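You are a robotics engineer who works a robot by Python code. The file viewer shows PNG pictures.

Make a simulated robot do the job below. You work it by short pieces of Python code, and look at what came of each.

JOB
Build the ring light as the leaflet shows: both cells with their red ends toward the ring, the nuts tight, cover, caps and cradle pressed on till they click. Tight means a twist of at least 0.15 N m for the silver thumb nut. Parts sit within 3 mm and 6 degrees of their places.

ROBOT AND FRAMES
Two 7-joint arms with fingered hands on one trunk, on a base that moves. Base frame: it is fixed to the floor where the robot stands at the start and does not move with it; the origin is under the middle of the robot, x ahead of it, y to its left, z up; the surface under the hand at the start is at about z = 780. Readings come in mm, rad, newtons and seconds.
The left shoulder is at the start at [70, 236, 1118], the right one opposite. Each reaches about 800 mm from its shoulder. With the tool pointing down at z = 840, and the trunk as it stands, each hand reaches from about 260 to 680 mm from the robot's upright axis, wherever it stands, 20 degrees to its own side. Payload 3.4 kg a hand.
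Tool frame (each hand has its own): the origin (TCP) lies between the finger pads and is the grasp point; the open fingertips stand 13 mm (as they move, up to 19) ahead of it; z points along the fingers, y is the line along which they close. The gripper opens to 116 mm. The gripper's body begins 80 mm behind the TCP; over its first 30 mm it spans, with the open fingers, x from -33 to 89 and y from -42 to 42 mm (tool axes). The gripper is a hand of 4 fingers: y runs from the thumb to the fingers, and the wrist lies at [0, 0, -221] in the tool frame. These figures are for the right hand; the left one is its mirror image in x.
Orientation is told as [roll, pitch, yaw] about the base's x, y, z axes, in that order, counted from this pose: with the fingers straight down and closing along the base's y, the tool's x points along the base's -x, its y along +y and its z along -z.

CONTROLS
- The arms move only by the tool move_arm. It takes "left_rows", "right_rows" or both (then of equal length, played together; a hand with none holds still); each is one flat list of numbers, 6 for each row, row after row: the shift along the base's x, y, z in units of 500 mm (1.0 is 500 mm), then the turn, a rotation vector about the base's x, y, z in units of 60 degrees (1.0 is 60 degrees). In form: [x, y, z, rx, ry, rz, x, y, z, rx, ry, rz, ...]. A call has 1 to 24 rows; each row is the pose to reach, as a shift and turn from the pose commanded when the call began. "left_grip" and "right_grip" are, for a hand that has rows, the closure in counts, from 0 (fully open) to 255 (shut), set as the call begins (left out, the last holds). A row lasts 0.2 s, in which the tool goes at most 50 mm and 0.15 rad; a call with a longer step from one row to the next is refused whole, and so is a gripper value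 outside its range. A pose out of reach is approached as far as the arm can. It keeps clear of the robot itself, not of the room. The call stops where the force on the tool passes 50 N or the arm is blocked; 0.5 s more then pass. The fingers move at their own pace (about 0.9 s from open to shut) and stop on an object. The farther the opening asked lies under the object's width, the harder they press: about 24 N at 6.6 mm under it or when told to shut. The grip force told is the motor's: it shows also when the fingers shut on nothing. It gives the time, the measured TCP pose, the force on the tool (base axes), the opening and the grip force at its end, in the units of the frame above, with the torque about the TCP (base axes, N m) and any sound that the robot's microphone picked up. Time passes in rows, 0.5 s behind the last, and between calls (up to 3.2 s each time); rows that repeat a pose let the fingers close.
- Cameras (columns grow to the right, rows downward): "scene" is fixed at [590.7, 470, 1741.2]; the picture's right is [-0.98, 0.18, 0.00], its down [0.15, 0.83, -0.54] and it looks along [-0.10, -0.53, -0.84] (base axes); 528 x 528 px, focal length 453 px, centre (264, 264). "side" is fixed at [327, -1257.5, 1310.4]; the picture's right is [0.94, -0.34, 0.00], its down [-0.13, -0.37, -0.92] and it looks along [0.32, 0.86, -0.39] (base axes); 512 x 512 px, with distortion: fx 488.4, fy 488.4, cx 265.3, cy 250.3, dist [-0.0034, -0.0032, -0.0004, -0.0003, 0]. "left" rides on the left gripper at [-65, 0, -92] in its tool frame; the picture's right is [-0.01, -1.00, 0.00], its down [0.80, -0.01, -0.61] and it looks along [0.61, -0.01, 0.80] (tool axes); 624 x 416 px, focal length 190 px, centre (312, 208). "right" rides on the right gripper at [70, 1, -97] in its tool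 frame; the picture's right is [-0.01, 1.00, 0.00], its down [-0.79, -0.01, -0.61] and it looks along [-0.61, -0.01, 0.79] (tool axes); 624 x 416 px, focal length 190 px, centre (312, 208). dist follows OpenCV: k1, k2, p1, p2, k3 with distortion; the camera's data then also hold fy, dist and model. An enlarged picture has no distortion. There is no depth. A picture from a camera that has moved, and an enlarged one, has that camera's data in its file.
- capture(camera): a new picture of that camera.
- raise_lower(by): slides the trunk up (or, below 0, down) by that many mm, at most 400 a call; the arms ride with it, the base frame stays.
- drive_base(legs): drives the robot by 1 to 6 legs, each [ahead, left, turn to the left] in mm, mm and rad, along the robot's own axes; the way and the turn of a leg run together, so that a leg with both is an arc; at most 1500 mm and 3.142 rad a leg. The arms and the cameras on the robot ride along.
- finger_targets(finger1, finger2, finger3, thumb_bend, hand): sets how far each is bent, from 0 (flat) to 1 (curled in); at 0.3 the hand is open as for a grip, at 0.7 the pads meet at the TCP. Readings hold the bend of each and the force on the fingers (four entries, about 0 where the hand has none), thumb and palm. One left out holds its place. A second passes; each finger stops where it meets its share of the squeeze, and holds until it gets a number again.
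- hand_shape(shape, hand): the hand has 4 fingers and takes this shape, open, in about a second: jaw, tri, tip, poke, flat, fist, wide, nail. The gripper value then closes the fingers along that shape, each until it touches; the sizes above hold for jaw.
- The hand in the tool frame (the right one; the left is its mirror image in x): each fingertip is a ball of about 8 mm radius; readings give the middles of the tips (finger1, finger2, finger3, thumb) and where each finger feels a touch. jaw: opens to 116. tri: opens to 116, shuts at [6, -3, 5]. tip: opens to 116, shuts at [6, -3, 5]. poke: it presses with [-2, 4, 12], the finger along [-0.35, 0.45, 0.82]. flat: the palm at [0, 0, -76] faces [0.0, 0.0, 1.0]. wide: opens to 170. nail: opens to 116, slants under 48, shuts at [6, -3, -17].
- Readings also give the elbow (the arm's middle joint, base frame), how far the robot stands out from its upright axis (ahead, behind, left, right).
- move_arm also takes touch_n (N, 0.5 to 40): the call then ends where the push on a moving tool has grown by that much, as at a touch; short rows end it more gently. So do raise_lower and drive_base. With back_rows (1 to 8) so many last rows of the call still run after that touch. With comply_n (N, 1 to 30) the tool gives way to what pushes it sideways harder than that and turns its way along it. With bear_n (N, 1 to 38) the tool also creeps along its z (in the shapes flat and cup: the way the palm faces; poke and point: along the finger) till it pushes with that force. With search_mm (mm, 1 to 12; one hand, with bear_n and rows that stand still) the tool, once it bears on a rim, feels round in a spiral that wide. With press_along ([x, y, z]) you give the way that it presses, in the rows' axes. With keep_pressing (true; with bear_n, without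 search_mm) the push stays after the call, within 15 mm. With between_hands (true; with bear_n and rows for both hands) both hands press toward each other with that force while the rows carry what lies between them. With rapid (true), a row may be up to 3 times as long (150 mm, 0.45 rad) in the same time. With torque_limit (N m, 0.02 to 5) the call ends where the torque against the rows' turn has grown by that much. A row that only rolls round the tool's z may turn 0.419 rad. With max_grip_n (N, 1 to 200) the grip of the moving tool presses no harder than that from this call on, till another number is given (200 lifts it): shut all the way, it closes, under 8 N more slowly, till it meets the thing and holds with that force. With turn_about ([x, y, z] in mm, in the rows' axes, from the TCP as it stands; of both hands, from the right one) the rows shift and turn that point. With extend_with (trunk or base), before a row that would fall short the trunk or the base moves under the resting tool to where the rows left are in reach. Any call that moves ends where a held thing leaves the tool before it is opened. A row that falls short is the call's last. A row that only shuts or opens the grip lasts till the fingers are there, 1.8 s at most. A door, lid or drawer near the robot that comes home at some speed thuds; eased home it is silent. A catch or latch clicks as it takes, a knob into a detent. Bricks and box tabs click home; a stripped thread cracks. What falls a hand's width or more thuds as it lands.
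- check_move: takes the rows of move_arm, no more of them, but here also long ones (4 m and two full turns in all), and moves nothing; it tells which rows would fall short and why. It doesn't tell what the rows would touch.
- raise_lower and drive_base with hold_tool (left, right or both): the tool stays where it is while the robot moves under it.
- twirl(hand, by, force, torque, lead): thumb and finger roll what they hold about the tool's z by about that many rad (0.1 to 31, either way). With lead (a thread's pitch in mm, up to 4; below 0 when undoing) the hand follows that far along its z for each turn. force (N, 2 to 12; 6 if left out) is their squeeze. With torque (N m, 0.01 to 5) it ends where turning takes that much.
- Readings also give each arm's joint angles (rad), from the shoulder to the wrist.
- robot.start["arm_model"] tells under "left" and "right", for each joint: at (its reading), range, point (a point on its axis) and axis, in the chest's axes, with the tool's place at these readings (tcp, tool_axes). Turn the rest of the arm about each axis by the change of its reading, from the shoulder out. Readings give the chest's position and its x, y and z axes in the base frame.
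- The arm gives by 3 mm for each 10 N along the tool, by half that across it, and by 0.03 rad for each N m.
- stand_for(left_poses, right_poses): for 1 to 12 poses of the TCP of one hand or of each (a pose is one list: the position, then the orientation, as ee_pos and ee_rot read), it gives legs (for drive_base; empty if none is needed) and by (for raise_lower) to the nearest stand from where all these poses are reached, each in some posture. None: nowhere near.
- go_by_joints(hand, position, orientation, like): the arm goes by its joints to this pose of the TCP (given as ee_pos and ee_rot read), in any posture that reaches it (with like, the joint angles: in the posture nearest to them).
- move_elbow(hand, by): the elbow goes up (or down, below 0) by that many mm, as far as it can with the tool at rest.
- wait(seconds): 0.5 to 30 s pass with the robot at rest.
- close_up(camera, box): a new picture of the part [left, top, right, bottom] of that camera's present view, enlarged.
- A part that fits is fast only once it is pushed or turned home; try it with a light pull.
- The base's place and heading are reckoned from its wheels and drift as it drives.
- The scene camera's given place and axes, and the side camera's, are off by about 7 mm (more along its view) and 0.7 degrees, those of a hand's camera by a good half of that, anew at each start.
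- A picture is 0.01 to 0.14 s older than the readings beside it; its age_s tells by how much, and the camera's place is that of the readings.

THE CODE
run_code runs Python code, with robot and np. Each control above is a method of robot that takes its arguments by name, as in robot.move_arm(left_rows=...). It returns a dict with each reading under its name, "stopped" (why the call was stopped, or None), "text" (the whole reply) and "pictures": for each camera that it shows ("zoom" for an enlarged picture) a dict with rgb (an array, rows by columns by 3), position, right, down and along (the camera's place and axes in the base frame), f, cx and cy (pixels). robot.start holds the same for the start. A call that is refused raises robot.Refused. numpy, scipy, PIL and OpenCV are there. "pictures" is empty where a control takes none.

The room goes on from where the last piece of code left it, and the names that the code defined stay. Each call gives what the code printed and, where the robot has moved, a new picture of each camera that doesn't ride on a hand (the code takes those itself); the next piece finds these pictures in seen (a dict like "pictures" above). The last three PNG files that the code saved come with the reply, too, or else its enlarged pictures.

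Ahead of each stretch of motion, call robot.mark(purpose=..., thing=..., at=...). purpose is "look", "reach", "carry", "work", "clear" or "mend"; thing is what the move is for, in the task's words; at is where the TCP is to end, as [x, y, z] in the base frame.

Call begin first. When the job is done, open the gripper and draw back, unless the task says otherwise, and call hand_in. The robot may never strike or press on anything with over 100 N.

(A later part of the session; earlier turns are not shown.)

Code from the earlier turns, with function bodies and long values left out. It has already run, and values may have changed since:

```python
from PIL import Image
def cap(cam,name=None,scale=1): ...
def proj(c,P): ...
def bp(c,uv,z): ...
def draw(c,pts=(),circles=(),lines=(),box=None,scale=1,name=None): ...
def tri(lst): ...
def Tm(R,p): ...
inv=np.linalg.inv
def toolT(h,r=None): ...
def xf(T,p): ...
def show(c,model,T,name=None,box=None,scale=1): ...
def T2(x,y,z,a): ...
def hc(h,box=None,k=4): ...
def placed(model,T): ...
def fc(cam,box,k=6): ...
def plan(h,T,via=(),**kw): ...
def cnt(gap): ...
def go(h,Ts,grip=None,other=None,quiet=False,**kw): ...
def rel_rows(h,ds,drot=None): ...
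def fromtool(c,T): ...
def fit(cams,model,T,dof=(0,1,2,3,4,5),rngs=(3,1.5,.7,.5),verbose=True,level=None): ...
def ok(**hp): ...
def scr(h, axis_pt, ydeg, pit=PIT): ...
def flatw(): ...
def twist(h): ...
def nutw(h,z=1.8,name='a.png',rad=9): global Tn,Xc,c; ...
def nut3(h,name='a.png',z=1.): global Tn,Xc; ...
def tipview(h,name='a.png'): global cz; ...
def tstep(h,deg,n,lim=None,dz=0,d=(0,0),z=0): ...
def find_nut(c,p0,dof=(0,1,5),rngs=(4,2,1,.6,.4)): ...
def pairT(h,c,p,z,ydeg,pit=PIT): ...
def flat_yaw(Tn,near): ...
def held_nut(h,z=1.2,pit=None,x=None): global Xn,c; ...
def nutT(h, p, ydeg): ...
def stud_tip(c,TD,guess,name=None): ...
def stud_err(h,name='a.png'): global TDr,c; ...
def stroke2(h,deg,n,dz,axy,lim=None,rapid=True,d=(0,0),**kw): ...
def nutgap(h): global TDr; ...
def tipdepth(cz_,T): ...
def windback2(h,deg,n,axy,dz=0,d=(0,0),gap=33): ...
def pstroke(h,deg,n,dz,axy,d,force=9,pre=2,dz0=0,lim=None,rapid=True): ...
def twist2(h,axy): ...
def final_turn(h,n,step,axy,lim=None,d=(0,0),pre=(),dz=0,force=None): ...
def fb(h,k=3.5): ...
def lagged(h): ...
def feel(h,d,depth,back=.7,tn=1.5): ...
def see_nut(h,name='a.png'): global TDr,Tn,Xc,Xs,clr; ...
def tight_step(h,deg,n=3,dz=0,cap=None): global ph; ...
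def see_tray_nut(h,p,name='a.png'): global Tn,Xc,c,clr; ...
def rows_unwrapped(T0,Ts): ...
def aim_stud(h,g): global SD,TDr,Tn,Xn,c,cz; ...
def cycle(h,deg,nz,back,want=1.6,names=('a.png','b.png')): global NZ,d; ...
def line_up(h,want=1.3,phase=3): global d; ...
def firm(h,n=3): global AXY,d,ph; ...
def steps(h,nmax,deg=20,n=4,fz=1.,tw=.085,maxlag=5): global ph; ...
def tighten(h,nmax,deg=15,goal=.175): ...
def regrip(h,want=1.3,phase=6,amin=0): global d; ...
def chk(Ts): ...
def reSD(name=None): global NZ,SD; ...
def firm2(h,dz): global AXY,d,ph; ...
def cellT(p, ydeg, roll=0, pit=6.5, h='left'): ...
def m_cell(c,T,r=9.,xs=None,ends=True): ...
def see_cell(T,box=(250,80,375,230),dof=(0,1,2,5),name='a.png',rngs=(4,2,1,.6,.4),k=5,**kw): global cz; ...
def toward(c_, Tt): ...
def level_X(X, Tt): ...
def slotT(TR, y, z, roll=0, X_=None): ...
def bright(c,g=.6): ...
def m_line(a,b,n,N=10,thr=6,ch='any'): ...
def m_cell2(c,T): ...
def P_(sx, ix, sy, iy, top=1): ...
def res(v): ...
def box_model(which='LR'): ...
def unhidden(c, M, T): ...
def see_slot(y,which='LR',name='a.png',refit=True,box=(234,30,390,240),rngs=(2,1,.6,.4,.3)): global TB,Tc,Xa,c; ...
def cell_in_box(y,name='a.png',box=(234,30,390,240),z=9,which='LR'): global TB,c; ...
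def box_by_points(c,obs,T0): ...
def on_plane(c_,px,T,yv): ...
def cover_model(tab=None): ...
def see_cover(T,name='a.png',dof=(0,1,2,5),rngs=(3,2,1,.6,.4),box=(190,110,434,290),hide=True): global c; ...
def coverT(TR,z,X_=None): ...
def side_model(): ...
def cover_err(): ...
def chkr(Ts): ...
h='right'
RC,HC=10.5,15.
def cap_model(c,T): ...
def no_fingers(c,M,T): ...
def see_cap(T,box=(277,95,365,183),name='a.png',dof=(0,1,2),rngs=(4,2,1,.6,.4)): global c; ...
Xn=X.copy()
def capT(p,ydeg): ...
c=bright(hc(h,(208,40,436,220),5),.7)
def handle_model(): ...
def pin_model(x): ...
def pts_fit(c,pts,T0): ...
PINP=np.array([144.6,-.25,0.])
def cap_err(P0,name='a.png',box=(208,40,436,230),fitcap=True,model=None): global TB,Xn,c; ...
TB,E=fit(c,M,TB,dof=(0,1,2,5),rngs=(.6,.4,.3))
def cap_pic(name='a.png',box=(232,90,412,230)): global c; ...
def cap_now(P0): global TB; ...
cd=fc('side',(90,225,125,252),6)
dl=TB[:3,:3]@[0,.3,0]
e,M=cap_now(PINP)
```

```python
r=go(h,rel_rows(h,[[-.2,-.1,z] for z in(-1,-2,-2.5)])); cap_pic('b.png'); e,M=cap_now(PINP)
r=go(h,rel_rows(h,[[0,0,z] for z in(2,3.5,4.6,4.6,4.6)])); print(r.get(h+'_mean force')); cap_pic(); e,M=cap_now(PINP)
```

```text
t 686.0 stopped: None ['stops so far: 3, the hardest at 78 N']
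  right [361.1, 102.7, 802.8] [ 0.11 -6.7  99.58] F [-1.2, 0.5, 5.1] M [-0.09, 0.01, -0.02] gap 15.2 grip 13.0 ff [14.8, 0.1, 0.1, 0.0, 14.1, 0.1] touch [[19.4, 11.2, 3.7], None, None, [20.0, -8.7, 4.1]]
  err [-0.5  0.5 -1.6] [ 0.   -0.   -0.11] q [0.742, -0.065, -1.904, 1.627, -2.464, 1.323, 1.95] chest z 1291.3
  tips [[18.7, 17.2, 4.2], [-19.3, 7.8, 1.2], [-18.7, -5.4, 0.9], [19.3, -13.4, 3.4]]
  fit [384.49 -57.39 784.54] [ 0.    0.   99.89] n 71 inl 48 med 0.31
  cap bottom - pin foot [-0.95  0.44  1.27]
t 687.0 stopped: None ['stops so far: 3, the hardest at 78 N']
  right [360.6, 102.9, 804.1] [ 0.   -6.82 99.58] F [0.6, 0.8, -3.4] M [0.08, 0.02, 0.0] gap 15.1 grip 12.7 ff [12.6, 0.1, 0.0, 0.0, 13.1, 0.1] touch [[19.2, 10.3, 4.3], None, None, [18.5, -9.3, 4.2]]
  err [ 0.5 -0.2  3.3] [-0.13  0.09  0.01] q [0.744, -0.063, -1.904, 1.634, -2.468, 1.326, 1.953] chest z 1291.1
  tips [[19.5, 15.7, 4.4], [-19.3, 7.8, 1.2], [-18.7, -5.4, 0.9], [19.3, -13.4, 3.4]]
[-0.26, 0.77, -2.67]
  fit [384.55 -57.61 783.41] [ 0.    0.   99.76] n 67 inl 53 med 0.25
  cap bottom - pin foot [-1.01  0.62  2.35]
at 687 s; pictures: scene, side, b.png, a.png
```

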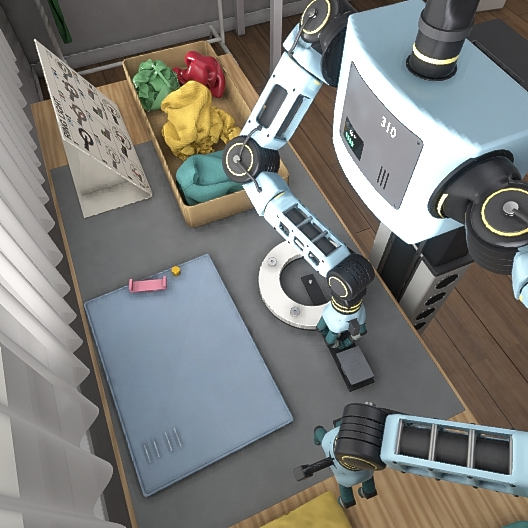

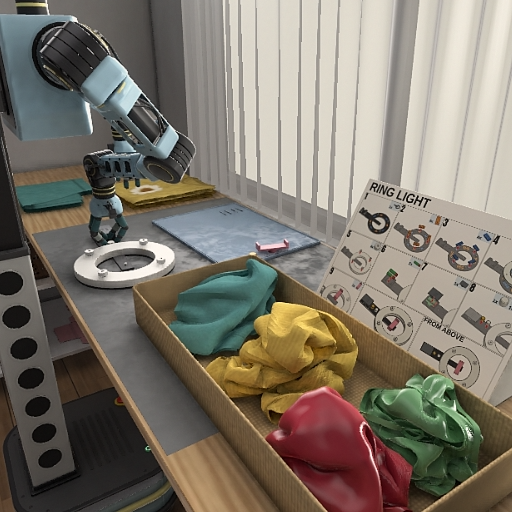

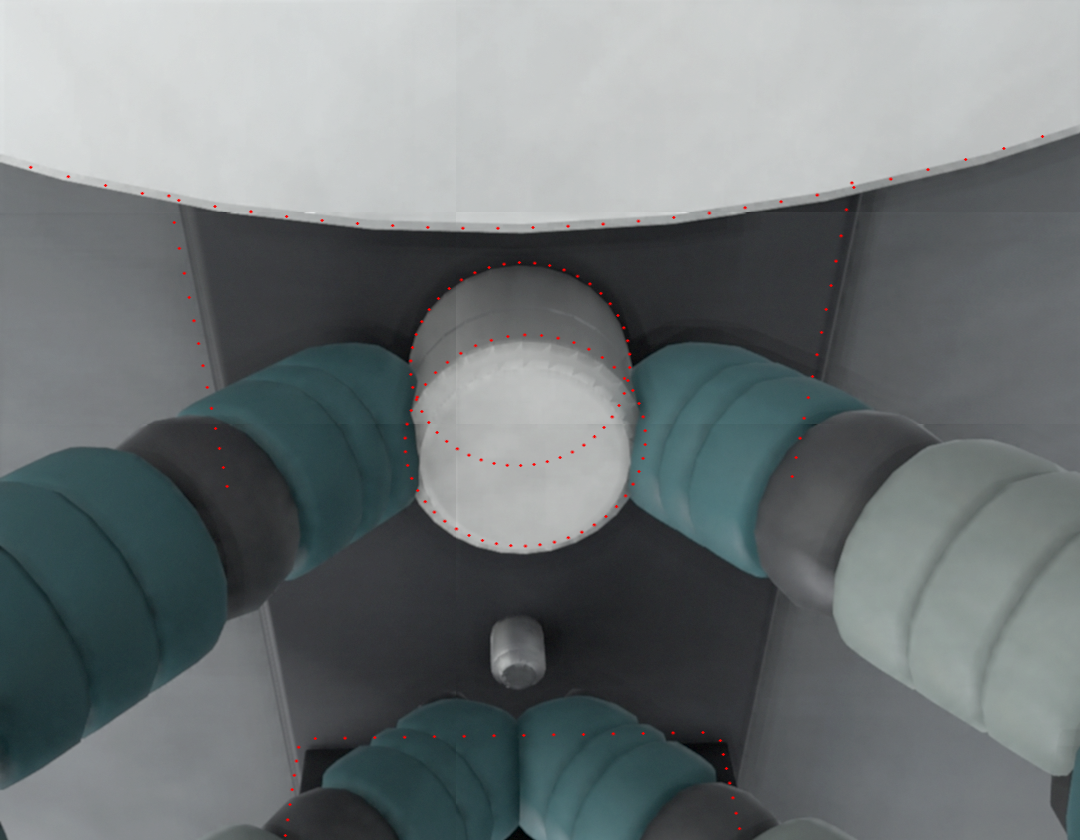

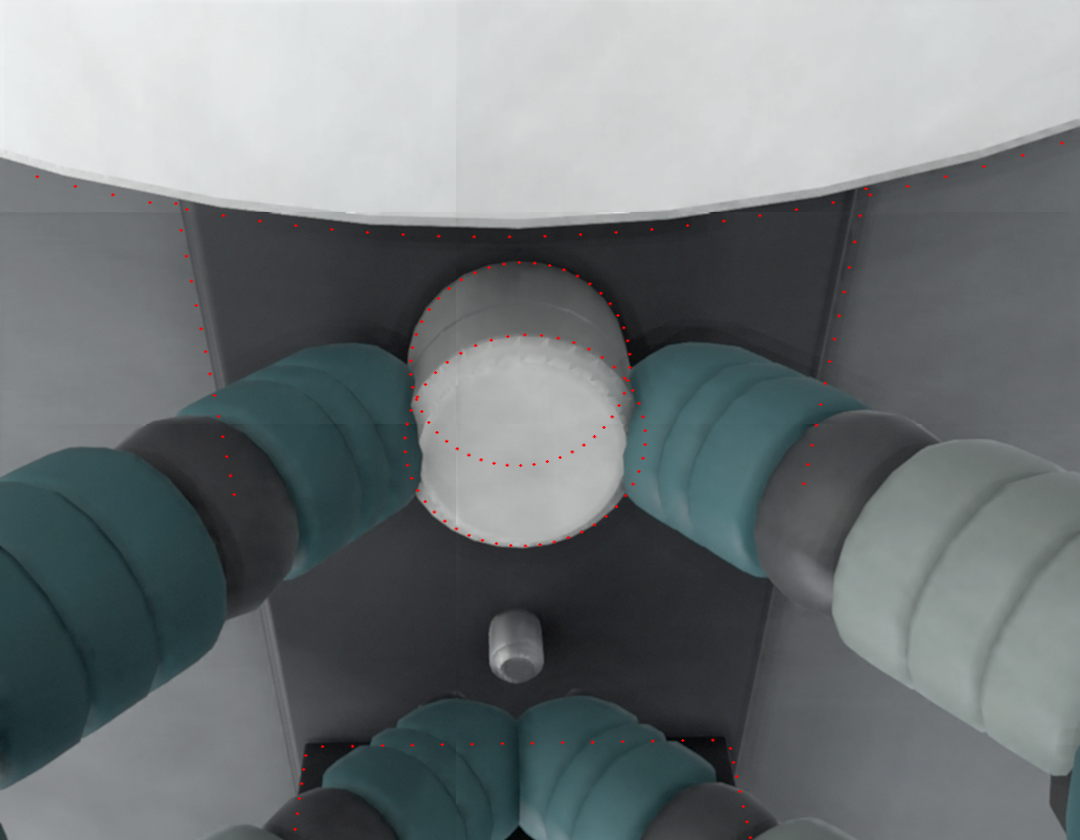

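```python
TRING=TB.copy(); TRING[2,3]=784.5
py=xf(TRING,np.array([177.5,0,12.5])); T0=toolT(h)
def chk(Ts): return robot.check_move(right_rows=rows_unwrapped(T0,Ts))['text'].split('\n')[0][:260]
up=Tm(T0[:3,:3],T0[:3,3]+[10,0,50])
for pit,ye,ym in((20,279.6,230),(33,99.6,140)):
    pk=scr(h,[703,-146,800],182,pit)
    print(pit,chk([up,scr(h,[520,0,860],140,15),pk,scr(h,[520,0,860],ym,pit),scr(h,py+[0,0,45],ye,pit),scr(h,py,ye,pit)]))
    T=scr(h,py,ye,pit); print('  idle tips in ring frame',xf(inv(TRING)@T,np.array([[-19,8,1.5],[-19,-6,1.5]])),'camera',xf(inv(TRING)@T,np.array([70,1,-97.])))
```

```text
20 right hand would fall short: row 5, 6 (row 5: the arm would meet the robot's body; short by 43.0 mm and 0.192 rad; no clear posture reaches the last pose from here; it does with the base 0.0 mm ahead and 100.0 to the left; it does with the tool turned by [0.31
  idle tips in ring frame [[142.73  -8.3   28.13]
 [142.77   5.7   28.13]] camera [260.07  -1.63  90.25]
33 every row is in reach
  idle tips in ring frame [[207.87   8.31  35.54]
 [207.83  -5.69  35.54]] camera [79.56  1.68 69.68]
at 687 s; pictures: scene, side
```

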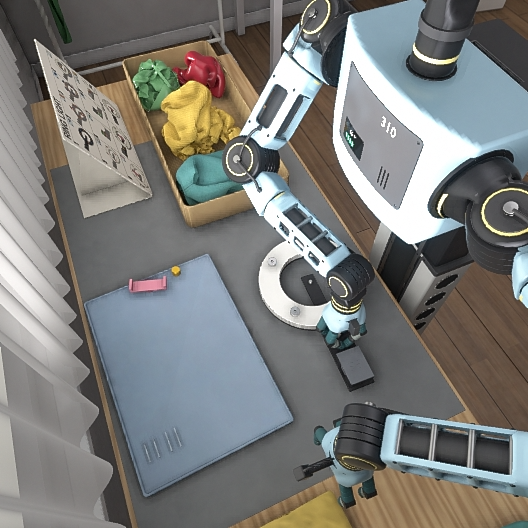

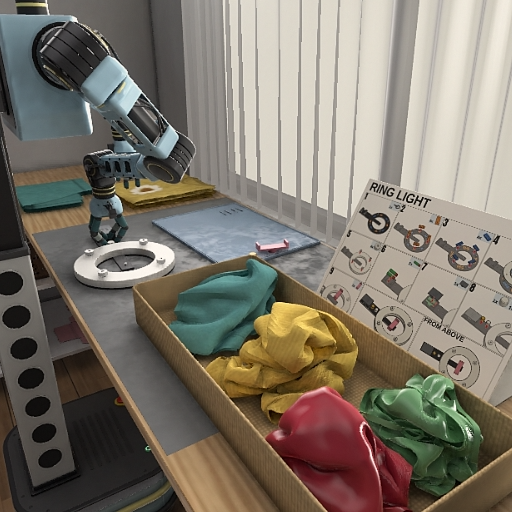

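```python
TK=T2(771.1,-111.3,800.9,np.radians(-4.75)); CYp=np.array([704.06,-142.54,800.])
def clear_cradle(T,half=25.):
    pts=[]
    for x in(19,-19):
        for s in(1,-1):
            ch=np.array([[x,s*half,4.5],[x,s*(half+12),-16],[x,s*(half+24),-42]])
            for a,b in zip(ch[:-1],ch[1:]): pts+=list(a+(b-a)*np.linspace(0,1,12)[:,None])
    Pk=xf(inv(TK)@T,np.array(pts)); out=[]
    for lo,hi in(([-42.6,-13.6,-4.5],[42.6,13.6,0]),([-42.6,-13.6,0],[-37.5,13.6,12.8]),([37.5,-13.6,0],[42.6,13.6,12.8])):
        out.append(np.linalg.norm(np.maximum(np.maximum(np.array(lo)-Pk,Pk-hi),0),axis=1).min()-8.5)
    return min(out)
for yd in range(140,240,10):
    T=scr(h,CYp,yd,35); print(yd,round(clear_cradle(T,24),1),chk([up,scr(h,[520,0,860],140,15),T])[:60],xf(T,np.array([70,1,-97.])).round(0))
```

```text
140 -7.2 every row is in reach [ 780. -208.  854.]
150 -8.5 every row is in reach [ 790. -194.  854.]
160 -5.8 every row is in reach [ 797. -178.  854.]
170 -1.3 every row is in reach [ 802. -161.  854.]
180 4.0 every row is in reach [ 804. -144.  854.]
190 10.0 every row is in reach [ 803. -127.  854.]
200 16.7 every row is in reach [ 798. -110.  854.]
210 23.6 every row is in reach [791. -94. 854.]
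220 29.9 every row is in reach [781. -79. 854.]
230 27.2 every row is in reach [769. -67. 854.]
at 687 s; pictures: scene, side
```

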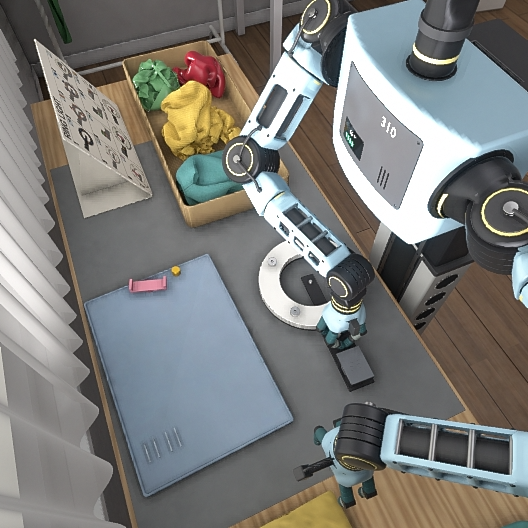

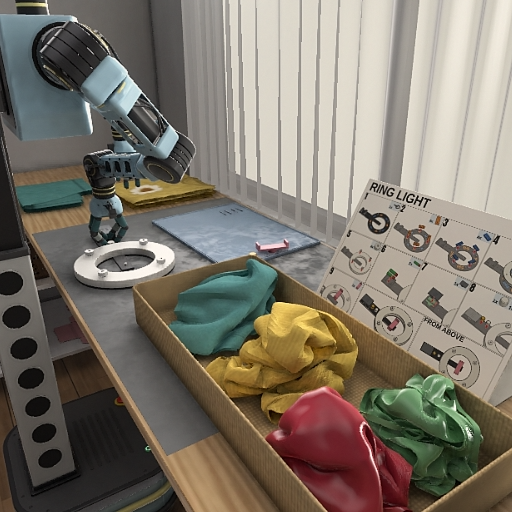

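```python
for yd in range(85,135,5):
    T=scr(h,CYp+[0,0,-.8],yd,35); print(yd,round(clear_cradle(T,24),1),chk([up,scr(h,[520,0,860],yd,15),T])[:40],xf(T,np.array([70,1,-97.])).round(0),xf(T,np.array([0,0,-221.])).round(0))
cs=fc('scene',(60,130,300,290),3); cd=fc('side',(120,150,400,350),3)
draw(cs,name='a.png',scale=1.5); draw(cd,name='b.png',scale=1.3); print(cs['rgb'].shape,cd['rgb'].shape)
```

```text
85 -1.4 every row is in reach [ 694. -242.  853.] [ 694. -256.  995.]
90 -1.3 every row is in reach [ 703. -242.  853.] [ 704. -256.  995.]
95 -0.5 every row is in reach [ 711. -242.  853.] [ 714. -256.  995.]
100 1.3 every row is in reach [ 720. -241.  853.] [ 723. -255.  995.]
105 3.7 every row is in reach [ 729. -239.  853.] [ 733. -252.  995.]
110 4.6 every row is in reach [ 737. -237.  853.] [ 743. -249.  995.]
115 2.8 every row is in reach [ 745. -234.  853.] [ 752. -246.  995.]
120 1.3 every row is in reach [ 753. -230.  853.] [ 761. -241.  995.]
125 -0.3 every row is in reach [ 760. -225.  853.] [ 769. -236.  995.]
130 -2.2 every row is in reach [ 767. -220.  853.] [ 777. -230.  995.]
(528, 720, 3) (600, 840, 3)
at 687 s; pictures: scene, side, a.png, b.png
```

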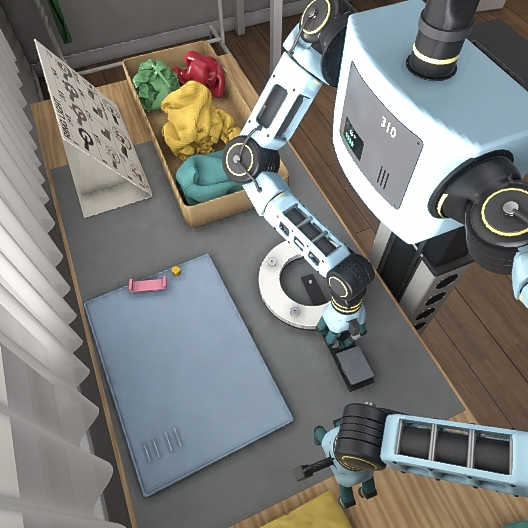

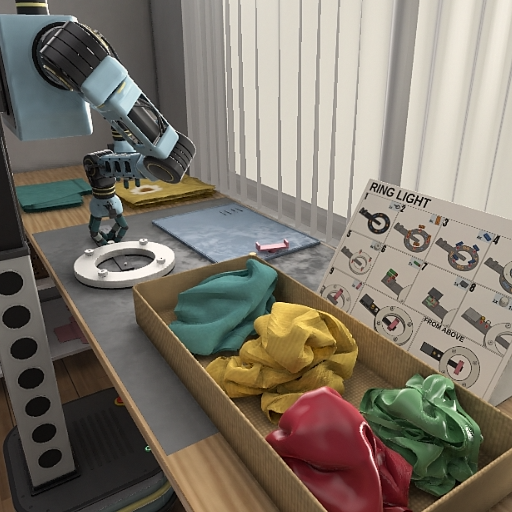

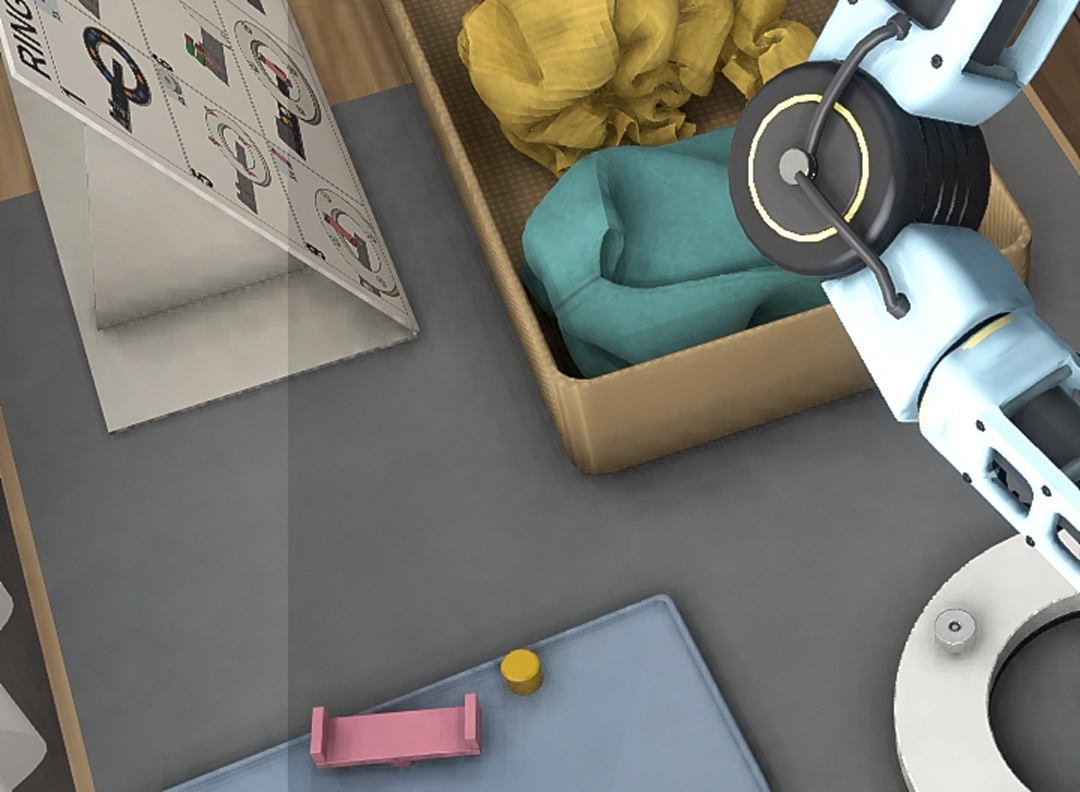

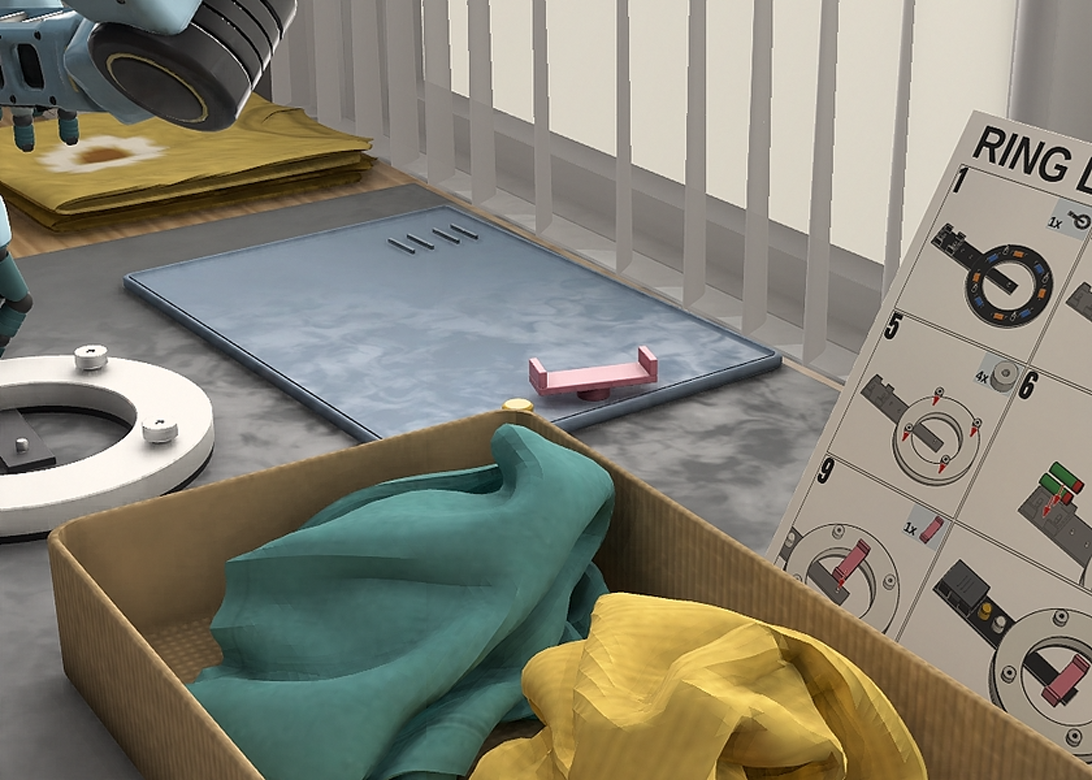

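```python
print('box corner',tri([(cs,np.array([570,378])/1.5),(cd,np.array([527,410])/1.3)]))
print('box other corner',tri([(cs,np.array([1028,245])/1.5),(cd,np.array([55,530])/1.3)]))
print('leaflet foot',bp(cs,np.array([415,333])/1.5,781),bp(cs,np.array([110,432])/1.5,781))
s1=fc('scene',(20,20,120,120),3); print('leaflet top',tri([(s1,proj(s1,bp(cap('scene'),np.array([35.,39.]),1000))),(cd,np.array([975,110])/1.3)]))
best=[]
for pit in(35,37):
  for half in(22,23,24):
    print(pit,half,[round(clear_cradle(scr(h,CYp+[0,0,-.8],yd,pit),half),1) for yd in(104,106,108,110,112)])
```

```text
box corner (array([ 657.82, -286.78,  863.45]), [3.27, 3.27])
box other corner (array([ 382.71, -337.94,  861.16]), [0.19, 0.19])
leaflet foot [ 750.77 -410.59  781.  ] [ 934.22 -366.26  781.  ]
leaflet top (array([ 861.32, -515.66, 1134.92]), [72.66, 72.66])
35 22 [np.float64(4.6), np.float64(5.6), np.float64(6.2), np.float64(5.6), np.float64(5.0)]
35 23 [np.float64(3.9), np.float64(4.8), np.float64(5.8), np.float64(5.1), np.float64(4.4)]
35 24 [np.float64(3.2), np.float64(4.2), np.float64(5.1), np.float64(4.6), np.float64(3.9)]
37 22 [np.float64(5.1), np.float64(6.0), np.float64(6.2), np.float64(5.6), np.float64(5.0)]
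37 23 [np.float64(4.5), np.float64(5.3), np.float64(5.8), np.float64(5.1), np.float64(4.4)]
37 24 [np.float64(3.7), np.float64(4.7), np.float64(5.3), np.float64(4.6), np.float64(3.9)]
at 687 s; pictures: 4293_zoom.png
```

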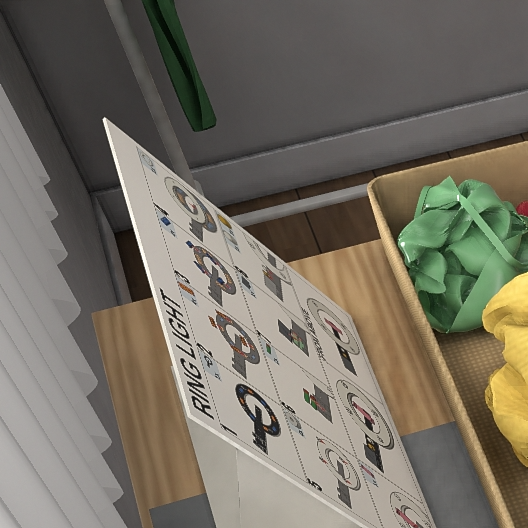

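```python
p=toolT(h)[:3,3]; robot.mark(purpose='clear',thing='white cap',at=[float(p[0]),float(p[1]),float(p[2]+30)])
r=go(h,rel_rows(h,[[0,0,-1.2],[0,0,-.5],[0,0,8],[1,0,22]]),grip=cnt(30))
cz=bright(hc(h,(262,70,382,200),6),.7); draw(cz,name='b.png',scale=1.2)
robot.mark(purpose='reach',thing='yellow cap',at=[699,-128,813])
Th=scr(h,CYp+[0,0,36],108,35); p0=toolT(h)[:3,3]
P=plan(h,Th,via=[p0+[40,-25,42],Th[:3,3]+[-40,25,22]],v=38,rwin=(.1,.9)); print(len(P),ok(right=P))
if not r['stopped']:
    r=go(h,P); c=hc(h,(208,40,436,220),4); draw(c,name='a.png')
```

```text
t 688.3 stopped: None ['stops so far: 3, the hardest at 78 N']
  right [361.7, 102.0, 829.5] [ 0.   -6.82 99.58] F [0.2, 0.3, -0.3] M [-0.01, 0.0, -0.04] gap 31.0 grip 0.1 ff [0.0, 0.1, 0.0, 0.0, 0.0, 0.1] touch None
  err [-0.1  0.9 -3.4] [0. 0. 0.] q [0.771, -0.052, -1.873, 1.71, -2.443, 1.389, 1.969] chest z 1291.2
  tips [[18.6, 23.3, 3.8], [-17.8, 21.6, 3.8], [-18.5, -22.2, 4.0], [19.2, -22.7, 4.2]]
14 ok
t 691.6 stopped: None ['stops so far: 3, the hardest at 78 N']
  right [697.6, -130.4, 848.2] [  0.06 -34.89 108.  ] F [-0.4, -0.5, -0.1] M [0.0, 0.02, -0.06] gap 31.0 grip 0.1 ff [0.0, 0.0, 0.0, 0.0, 0.1, 0.0] touch None
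  err [2.03 0.19 2.22] [ 0.12 -0.01 -0.04] q [0.935, 0.881, -1.501, 1.414, -1.237, 0.906, 0.115] chest z 1292.2
  tips [[18.6, 23.3, 3.8], [-19.7, 22.9, 4.2], [-18.8, -23.4, 3.4], [19.2, -22.7, 4.2]]
at 692 s; pictures: scene, side, b.png, a.png
```

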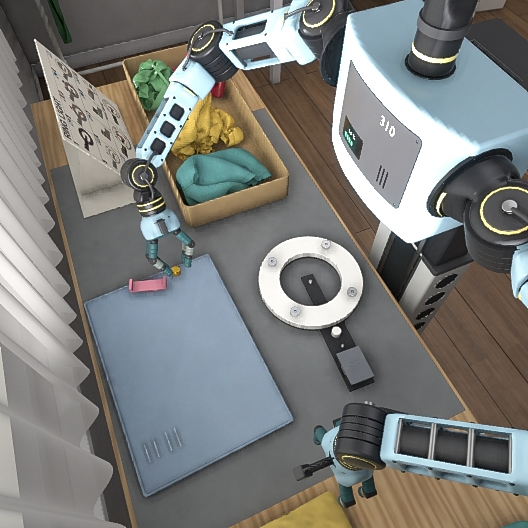

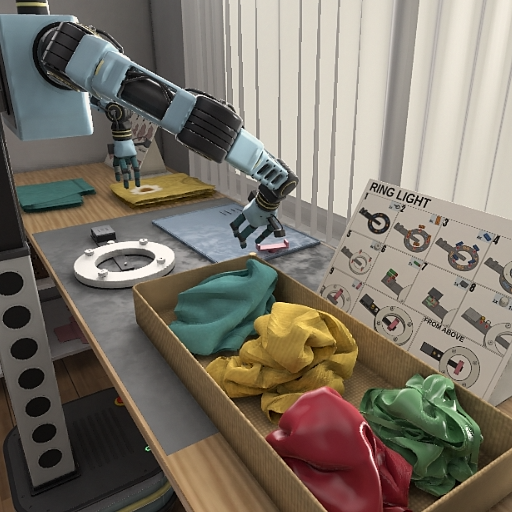

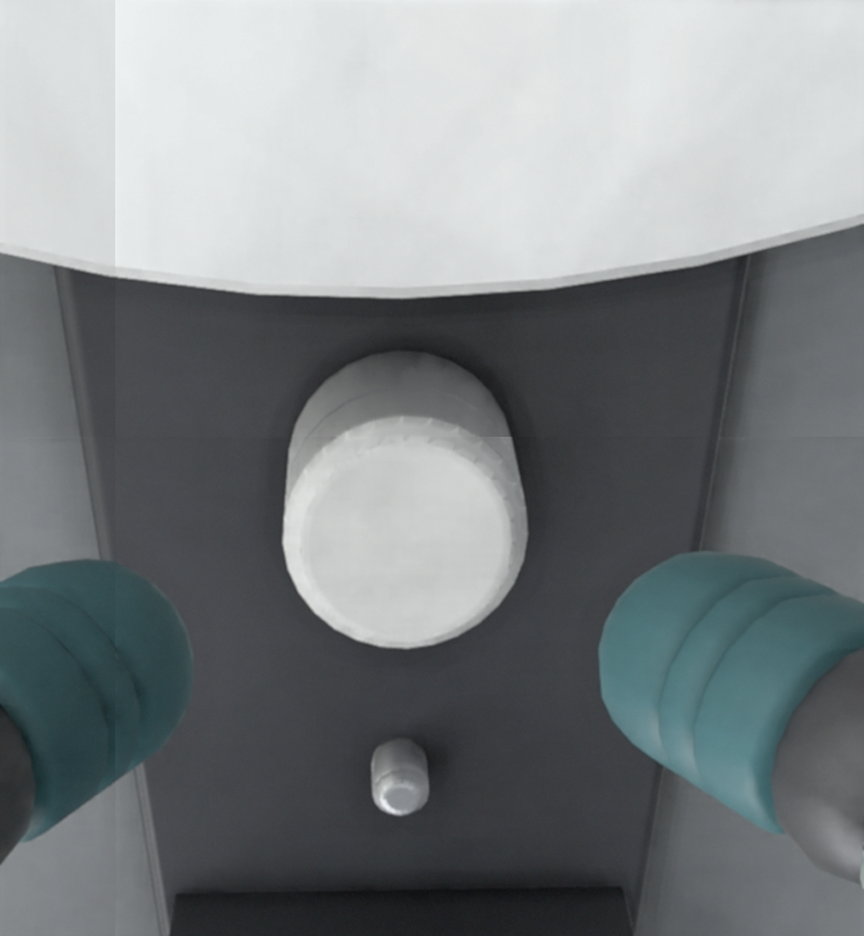

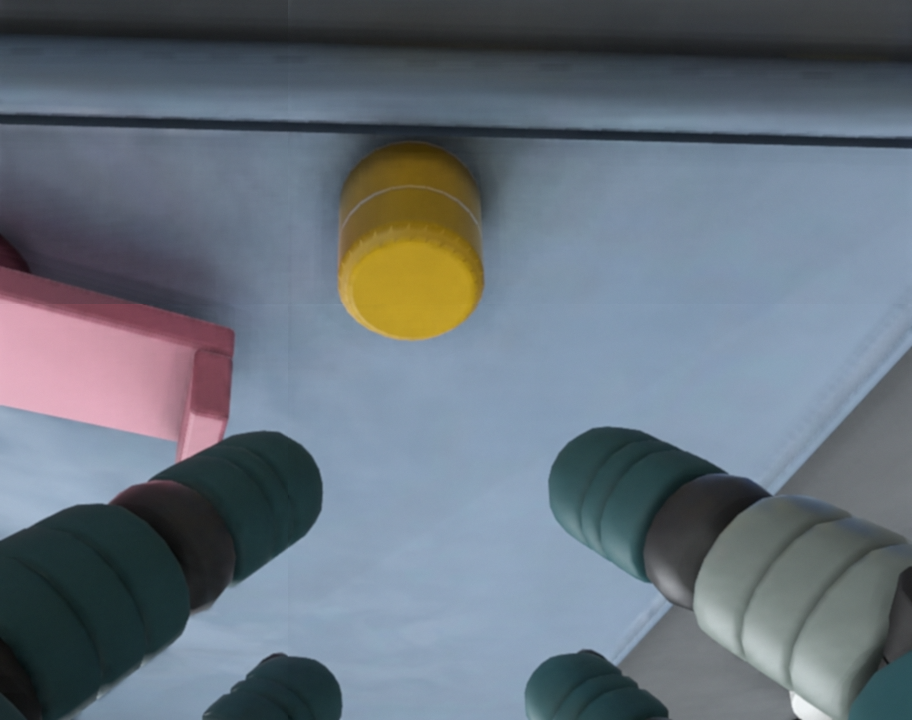

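```python
Ty,X=see_cap(T2(704,-144,802.5,0),box=(268,62,356,150),name='a.png',rngs=(5,3,2,1,.6,.4))
print(Ty[:3,3]); 
Tg=scr(h,Ty[:3,3]+[0,0,-.8],108,35); print(toward(c,Tg)[:3,3]-toolT(h)[:3,3], clear_cradle(Tg,23))
```

```text
fit [ 703.39 -145.3   803.14] [0. 0. 0.] n 57 inl 37 med 0.45
  cap top in tool [38.19 -3.82 27.7 ] axis [-0.57 -0.   -0.82]
[ 703.39 -145.3   803.14]
[  4.    -1.25 -30.92] 8.241913323910165
at 692 s; pictures: a.png
```

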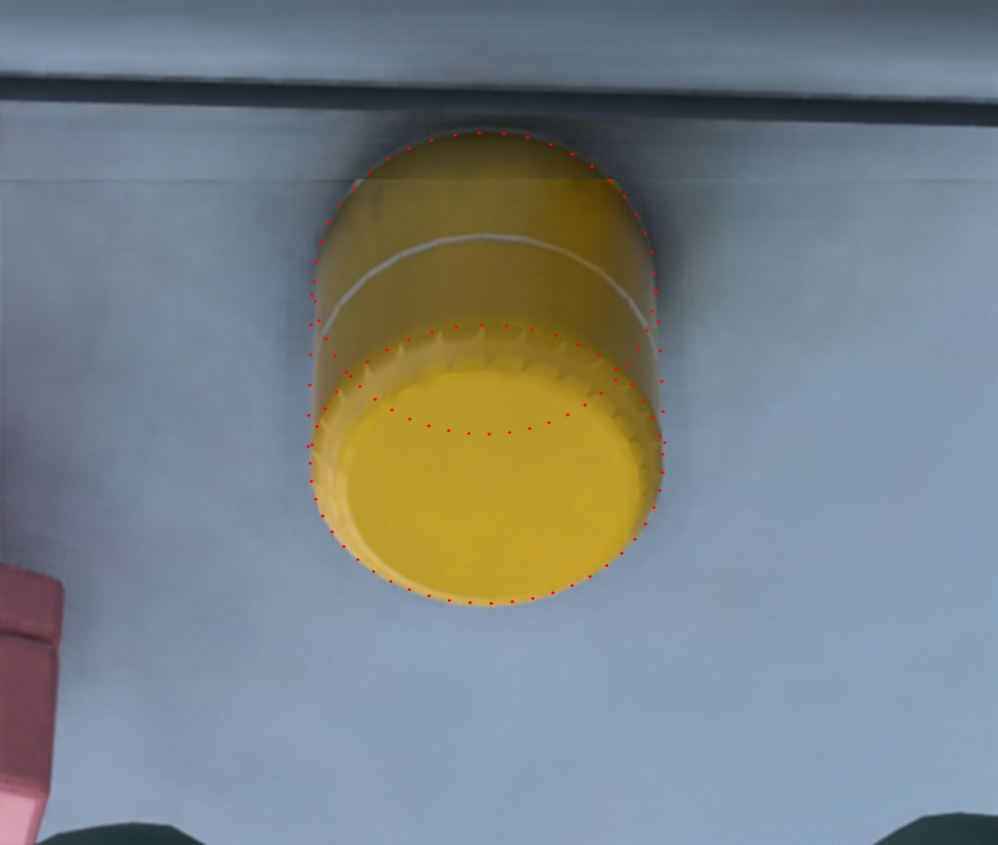

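```python
Tg=toward(c,scr(h,Ty[:3,3]+[0,0,-.8+12],108,35))
robot.mark(purpose='reach',thing='yellow cap',at=[float(v) for v in Tg[:3,3]-[0,0,12]])
T0=toolT(h); T1=Tg.copy(); T1[2,3]+=8
r=go(h,[T1,Tg])
Ty,X=see_cap(Ty,box=(270,85,360,175),name='a.png',rngs=(3,2,1,.6,.4))
print(Ty[:3,3]); Tg=scr(h,Ty[:3,3]+[0,0,-.8],108,35); print(toward(c,Tg)[:3,3]-toolT(h)[:3,3])
c2=hc(h,(208,40,436,220),4); Image.fromarray(c2['rgb']).save('b.png')
```

```text
t 692.4 stopped: None ['stops so far: 3, the hardest at 78 N']
  right [701.1, -129.8, 828.6] [  0.   -34.78 108.  ] F [-0.2, -0.5, -0.1] M [-0.02, 0.02, 0.0] gap 31.0 grip 0.1 ff [0.0, 0.0, 0.0, 0.0, 0.0, 0.0] touch None
  err [ 0.5  -1.85  0.68] [0.24 0.14 0.08] q [0.906, 0.833, -1.496, 1.326, -1.222, 0.899, 0.059] chest z 1292.2
  tips [[18.6, 23.3, 3.8], [-19.7, 22.9, 4.2], [-18.8, -23.4, 3.4], [19.2, -22.7, 4.2]]
  fit [ 702.75 -144.12  801.85] [0. 0. 0.] n 55 inl 27 med 1.26
  cap top in tool [26.07  0.1  13.59] axis [-0.57 -0.   -0.82]
[ 702.75 -144.12  801.85]
[ -0.31  -0.74 -12.38]
at 692 s; pictures: scene, side, a.png, b.png
```

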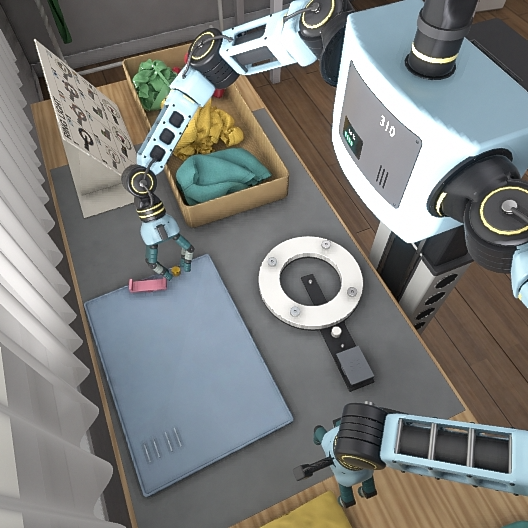

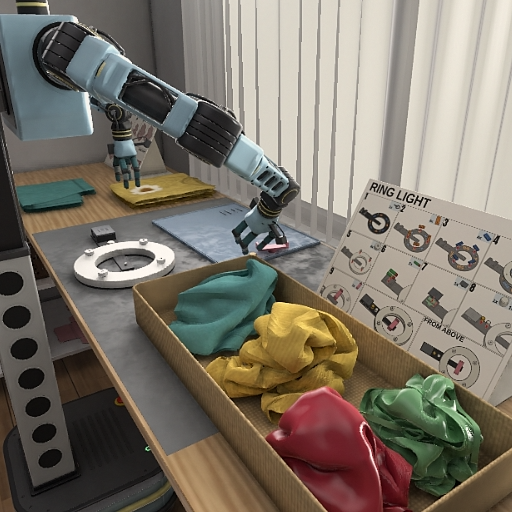

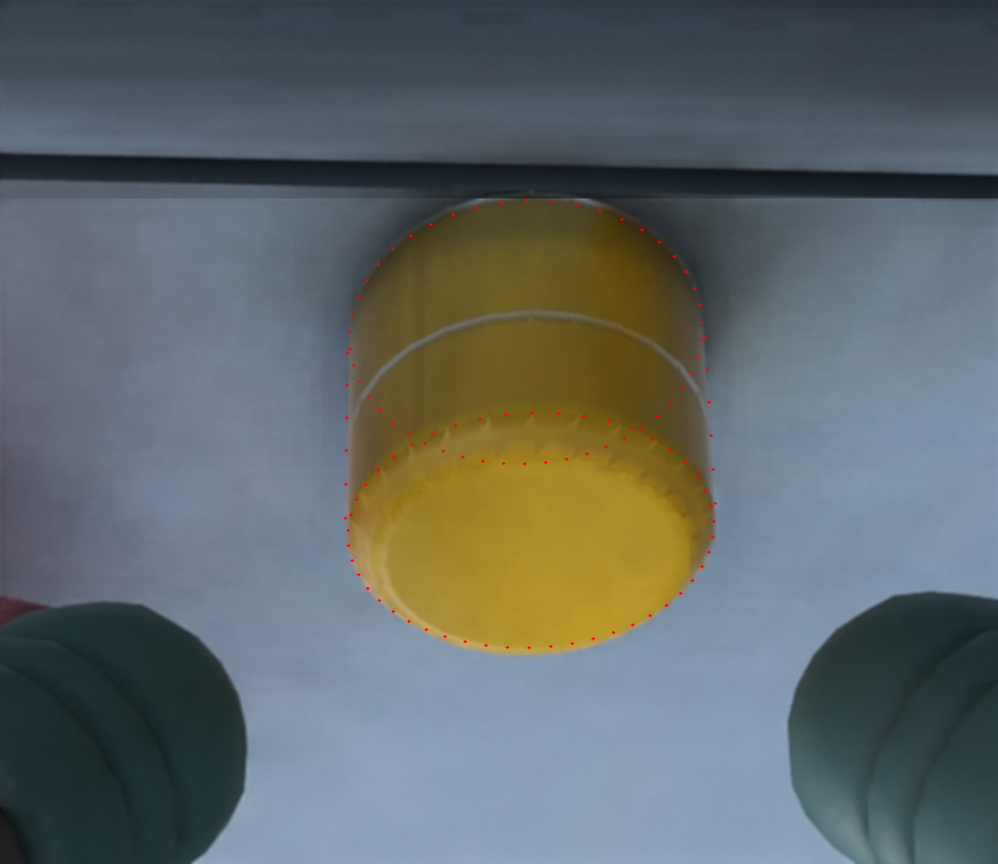

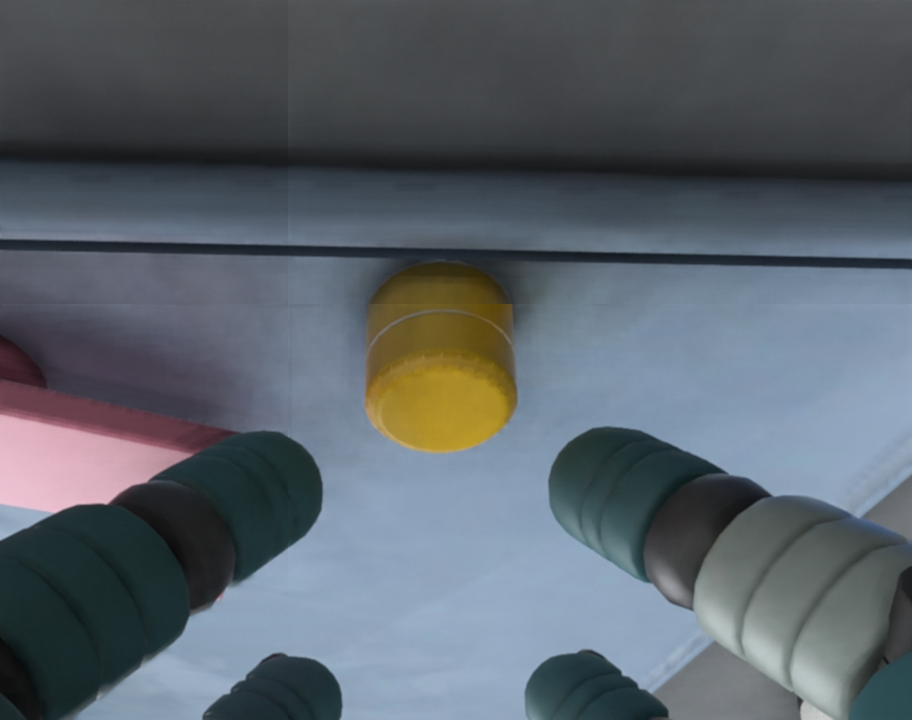

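```python
Tg=toward(c,scr(h,np.array([*Ty[:2,3],802.4])+[0,0,-.8],108,35))
T1=Tg.copy(); T1[2,3]+=6; T2_=Tg.copy(); T2_[2,3]+=2.5
r=go(h,[T1,T2_,Tg],touch_n=4)
Ty,X=see_cap(Ty,box=(272,105,372,205),name='a.png',rngs=(3,2,1,.6,.4))
print(Ty[:3,3]); Tg=scr(h,Ty[:3,3]+[0,0,-.8],108,35); print(toward(c,Tg)[:3,3]-toolT(h)[:3,3])
c2=hc(h,(208,40,436,220),4); Image.fromarray(c2['rgb']).save('b.png')
```

```text
t 693.6 stopped: None ['stops so far: 3, the hardest at 78 N']
  right [703.7, -132.0, 817.4] [ -0.17 -35.12 108.17] F [0.2, -0.4, 0.2] M [0.03, 0.01, 0.0] gap 31.0 grip 0.1 ff [0.0, 0.0, 0.0, 0.1, 0.1, 0.0] touch None
  err [-2.91  1.46 -0.63] [-0.07  0.16  0.09] q [0.883, 0.805, -1.487, 1.272, -1.204, 0.895, 0.012] chest z 1292.2
  tips [[18.6, 23.3, 3.8], [-19.7, 22.9, 4.2], [-18.8, -23.4, 3.4], [19.2, -22.7, 4.2]]
  fit [ 703.1  -145.32  802.51] [0. 0. 0.] n 51 inl 24 med 1.1
  cap top in tool [18.88  1.49  4.66] axis [-0.57 -0.   -0.82]
[ 703.1  -145.32  802.51]
[-1.9  -0.28 -1.03]
at 694 s; pictures: scene, side, a.png, b.png
```

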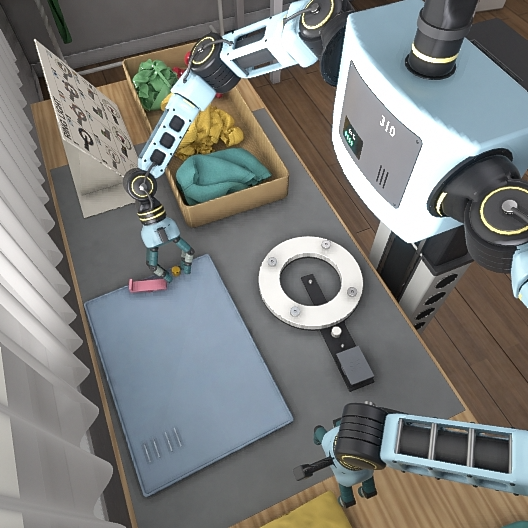

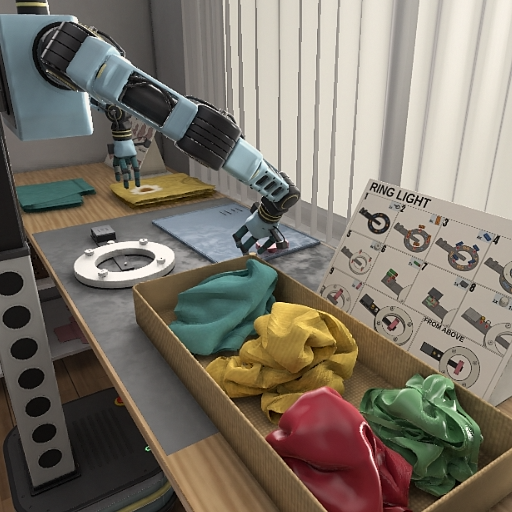

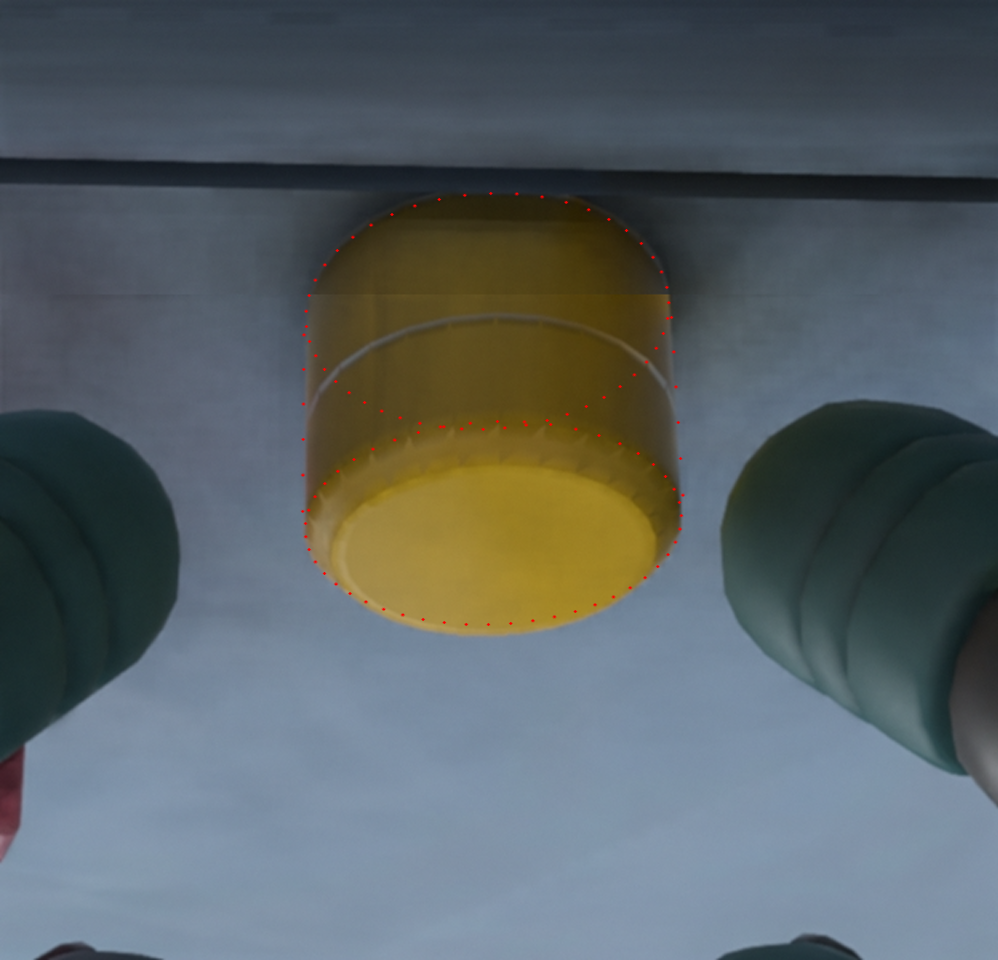

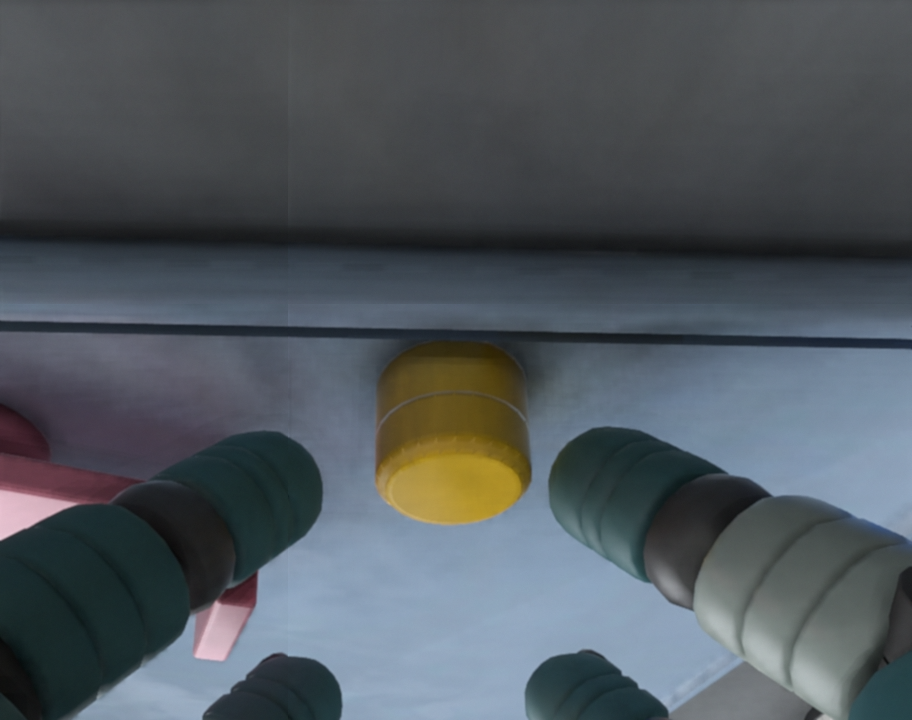

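```python
d=np.array([-1.7,-.4,-2.9])
r=go(h,rel_rows(h,[list(d*.6),list(d)]),touch_n=4)
Ty,X=see_cap(Ty,box=(272,110,372,205),name='a.png',rngs=(3,2,1,.6,.4))
print(Ty[:3,3]); Tg=scr(h,Ty[:3,3]+[0,0,-3],108,35); print(toward(c,Tg)[:3,3]-toolT(h)[:3,3])
```

```text
t 694.5 stopped: None ['stops so far: 3, the hardest at 78 N']
  right [701.8, -133.2, 814.2] [ -0.17 -35.12 108.17] F [-0.2, 0.8, -0.2] M [0.0, -0.01, 0.01] gap 31.0 grip 0.0 ff [0.0, 0.1, 0.0, 0.1, 0.0, 0.0] touch None
  err [0.2 0.8 0.3] [0. 0. 0.] q [0.876, 0.806, -1.487, 1.271, -1.203, 0.888, 0.007] chest z 1292.2
  tips [[18.6, 23.3, 3.8], [-19.7, 22.9, 4.2], [-18.8, -23.4, 3.4], [19.2, -22.7, 4.2]]
  fit [ 702.45 -144.64  802.12] [0. 0. 0.] n 49 inl 20 med 1.5
  cap top in tool [16.33 -0.62  2.61] axis [-0.58 -0.   -0.82]
[ 702.45 -144.64  802.12]
[-0.13  1.27 -0.11]
at 695 s; pictures: scene, side, a.png
```

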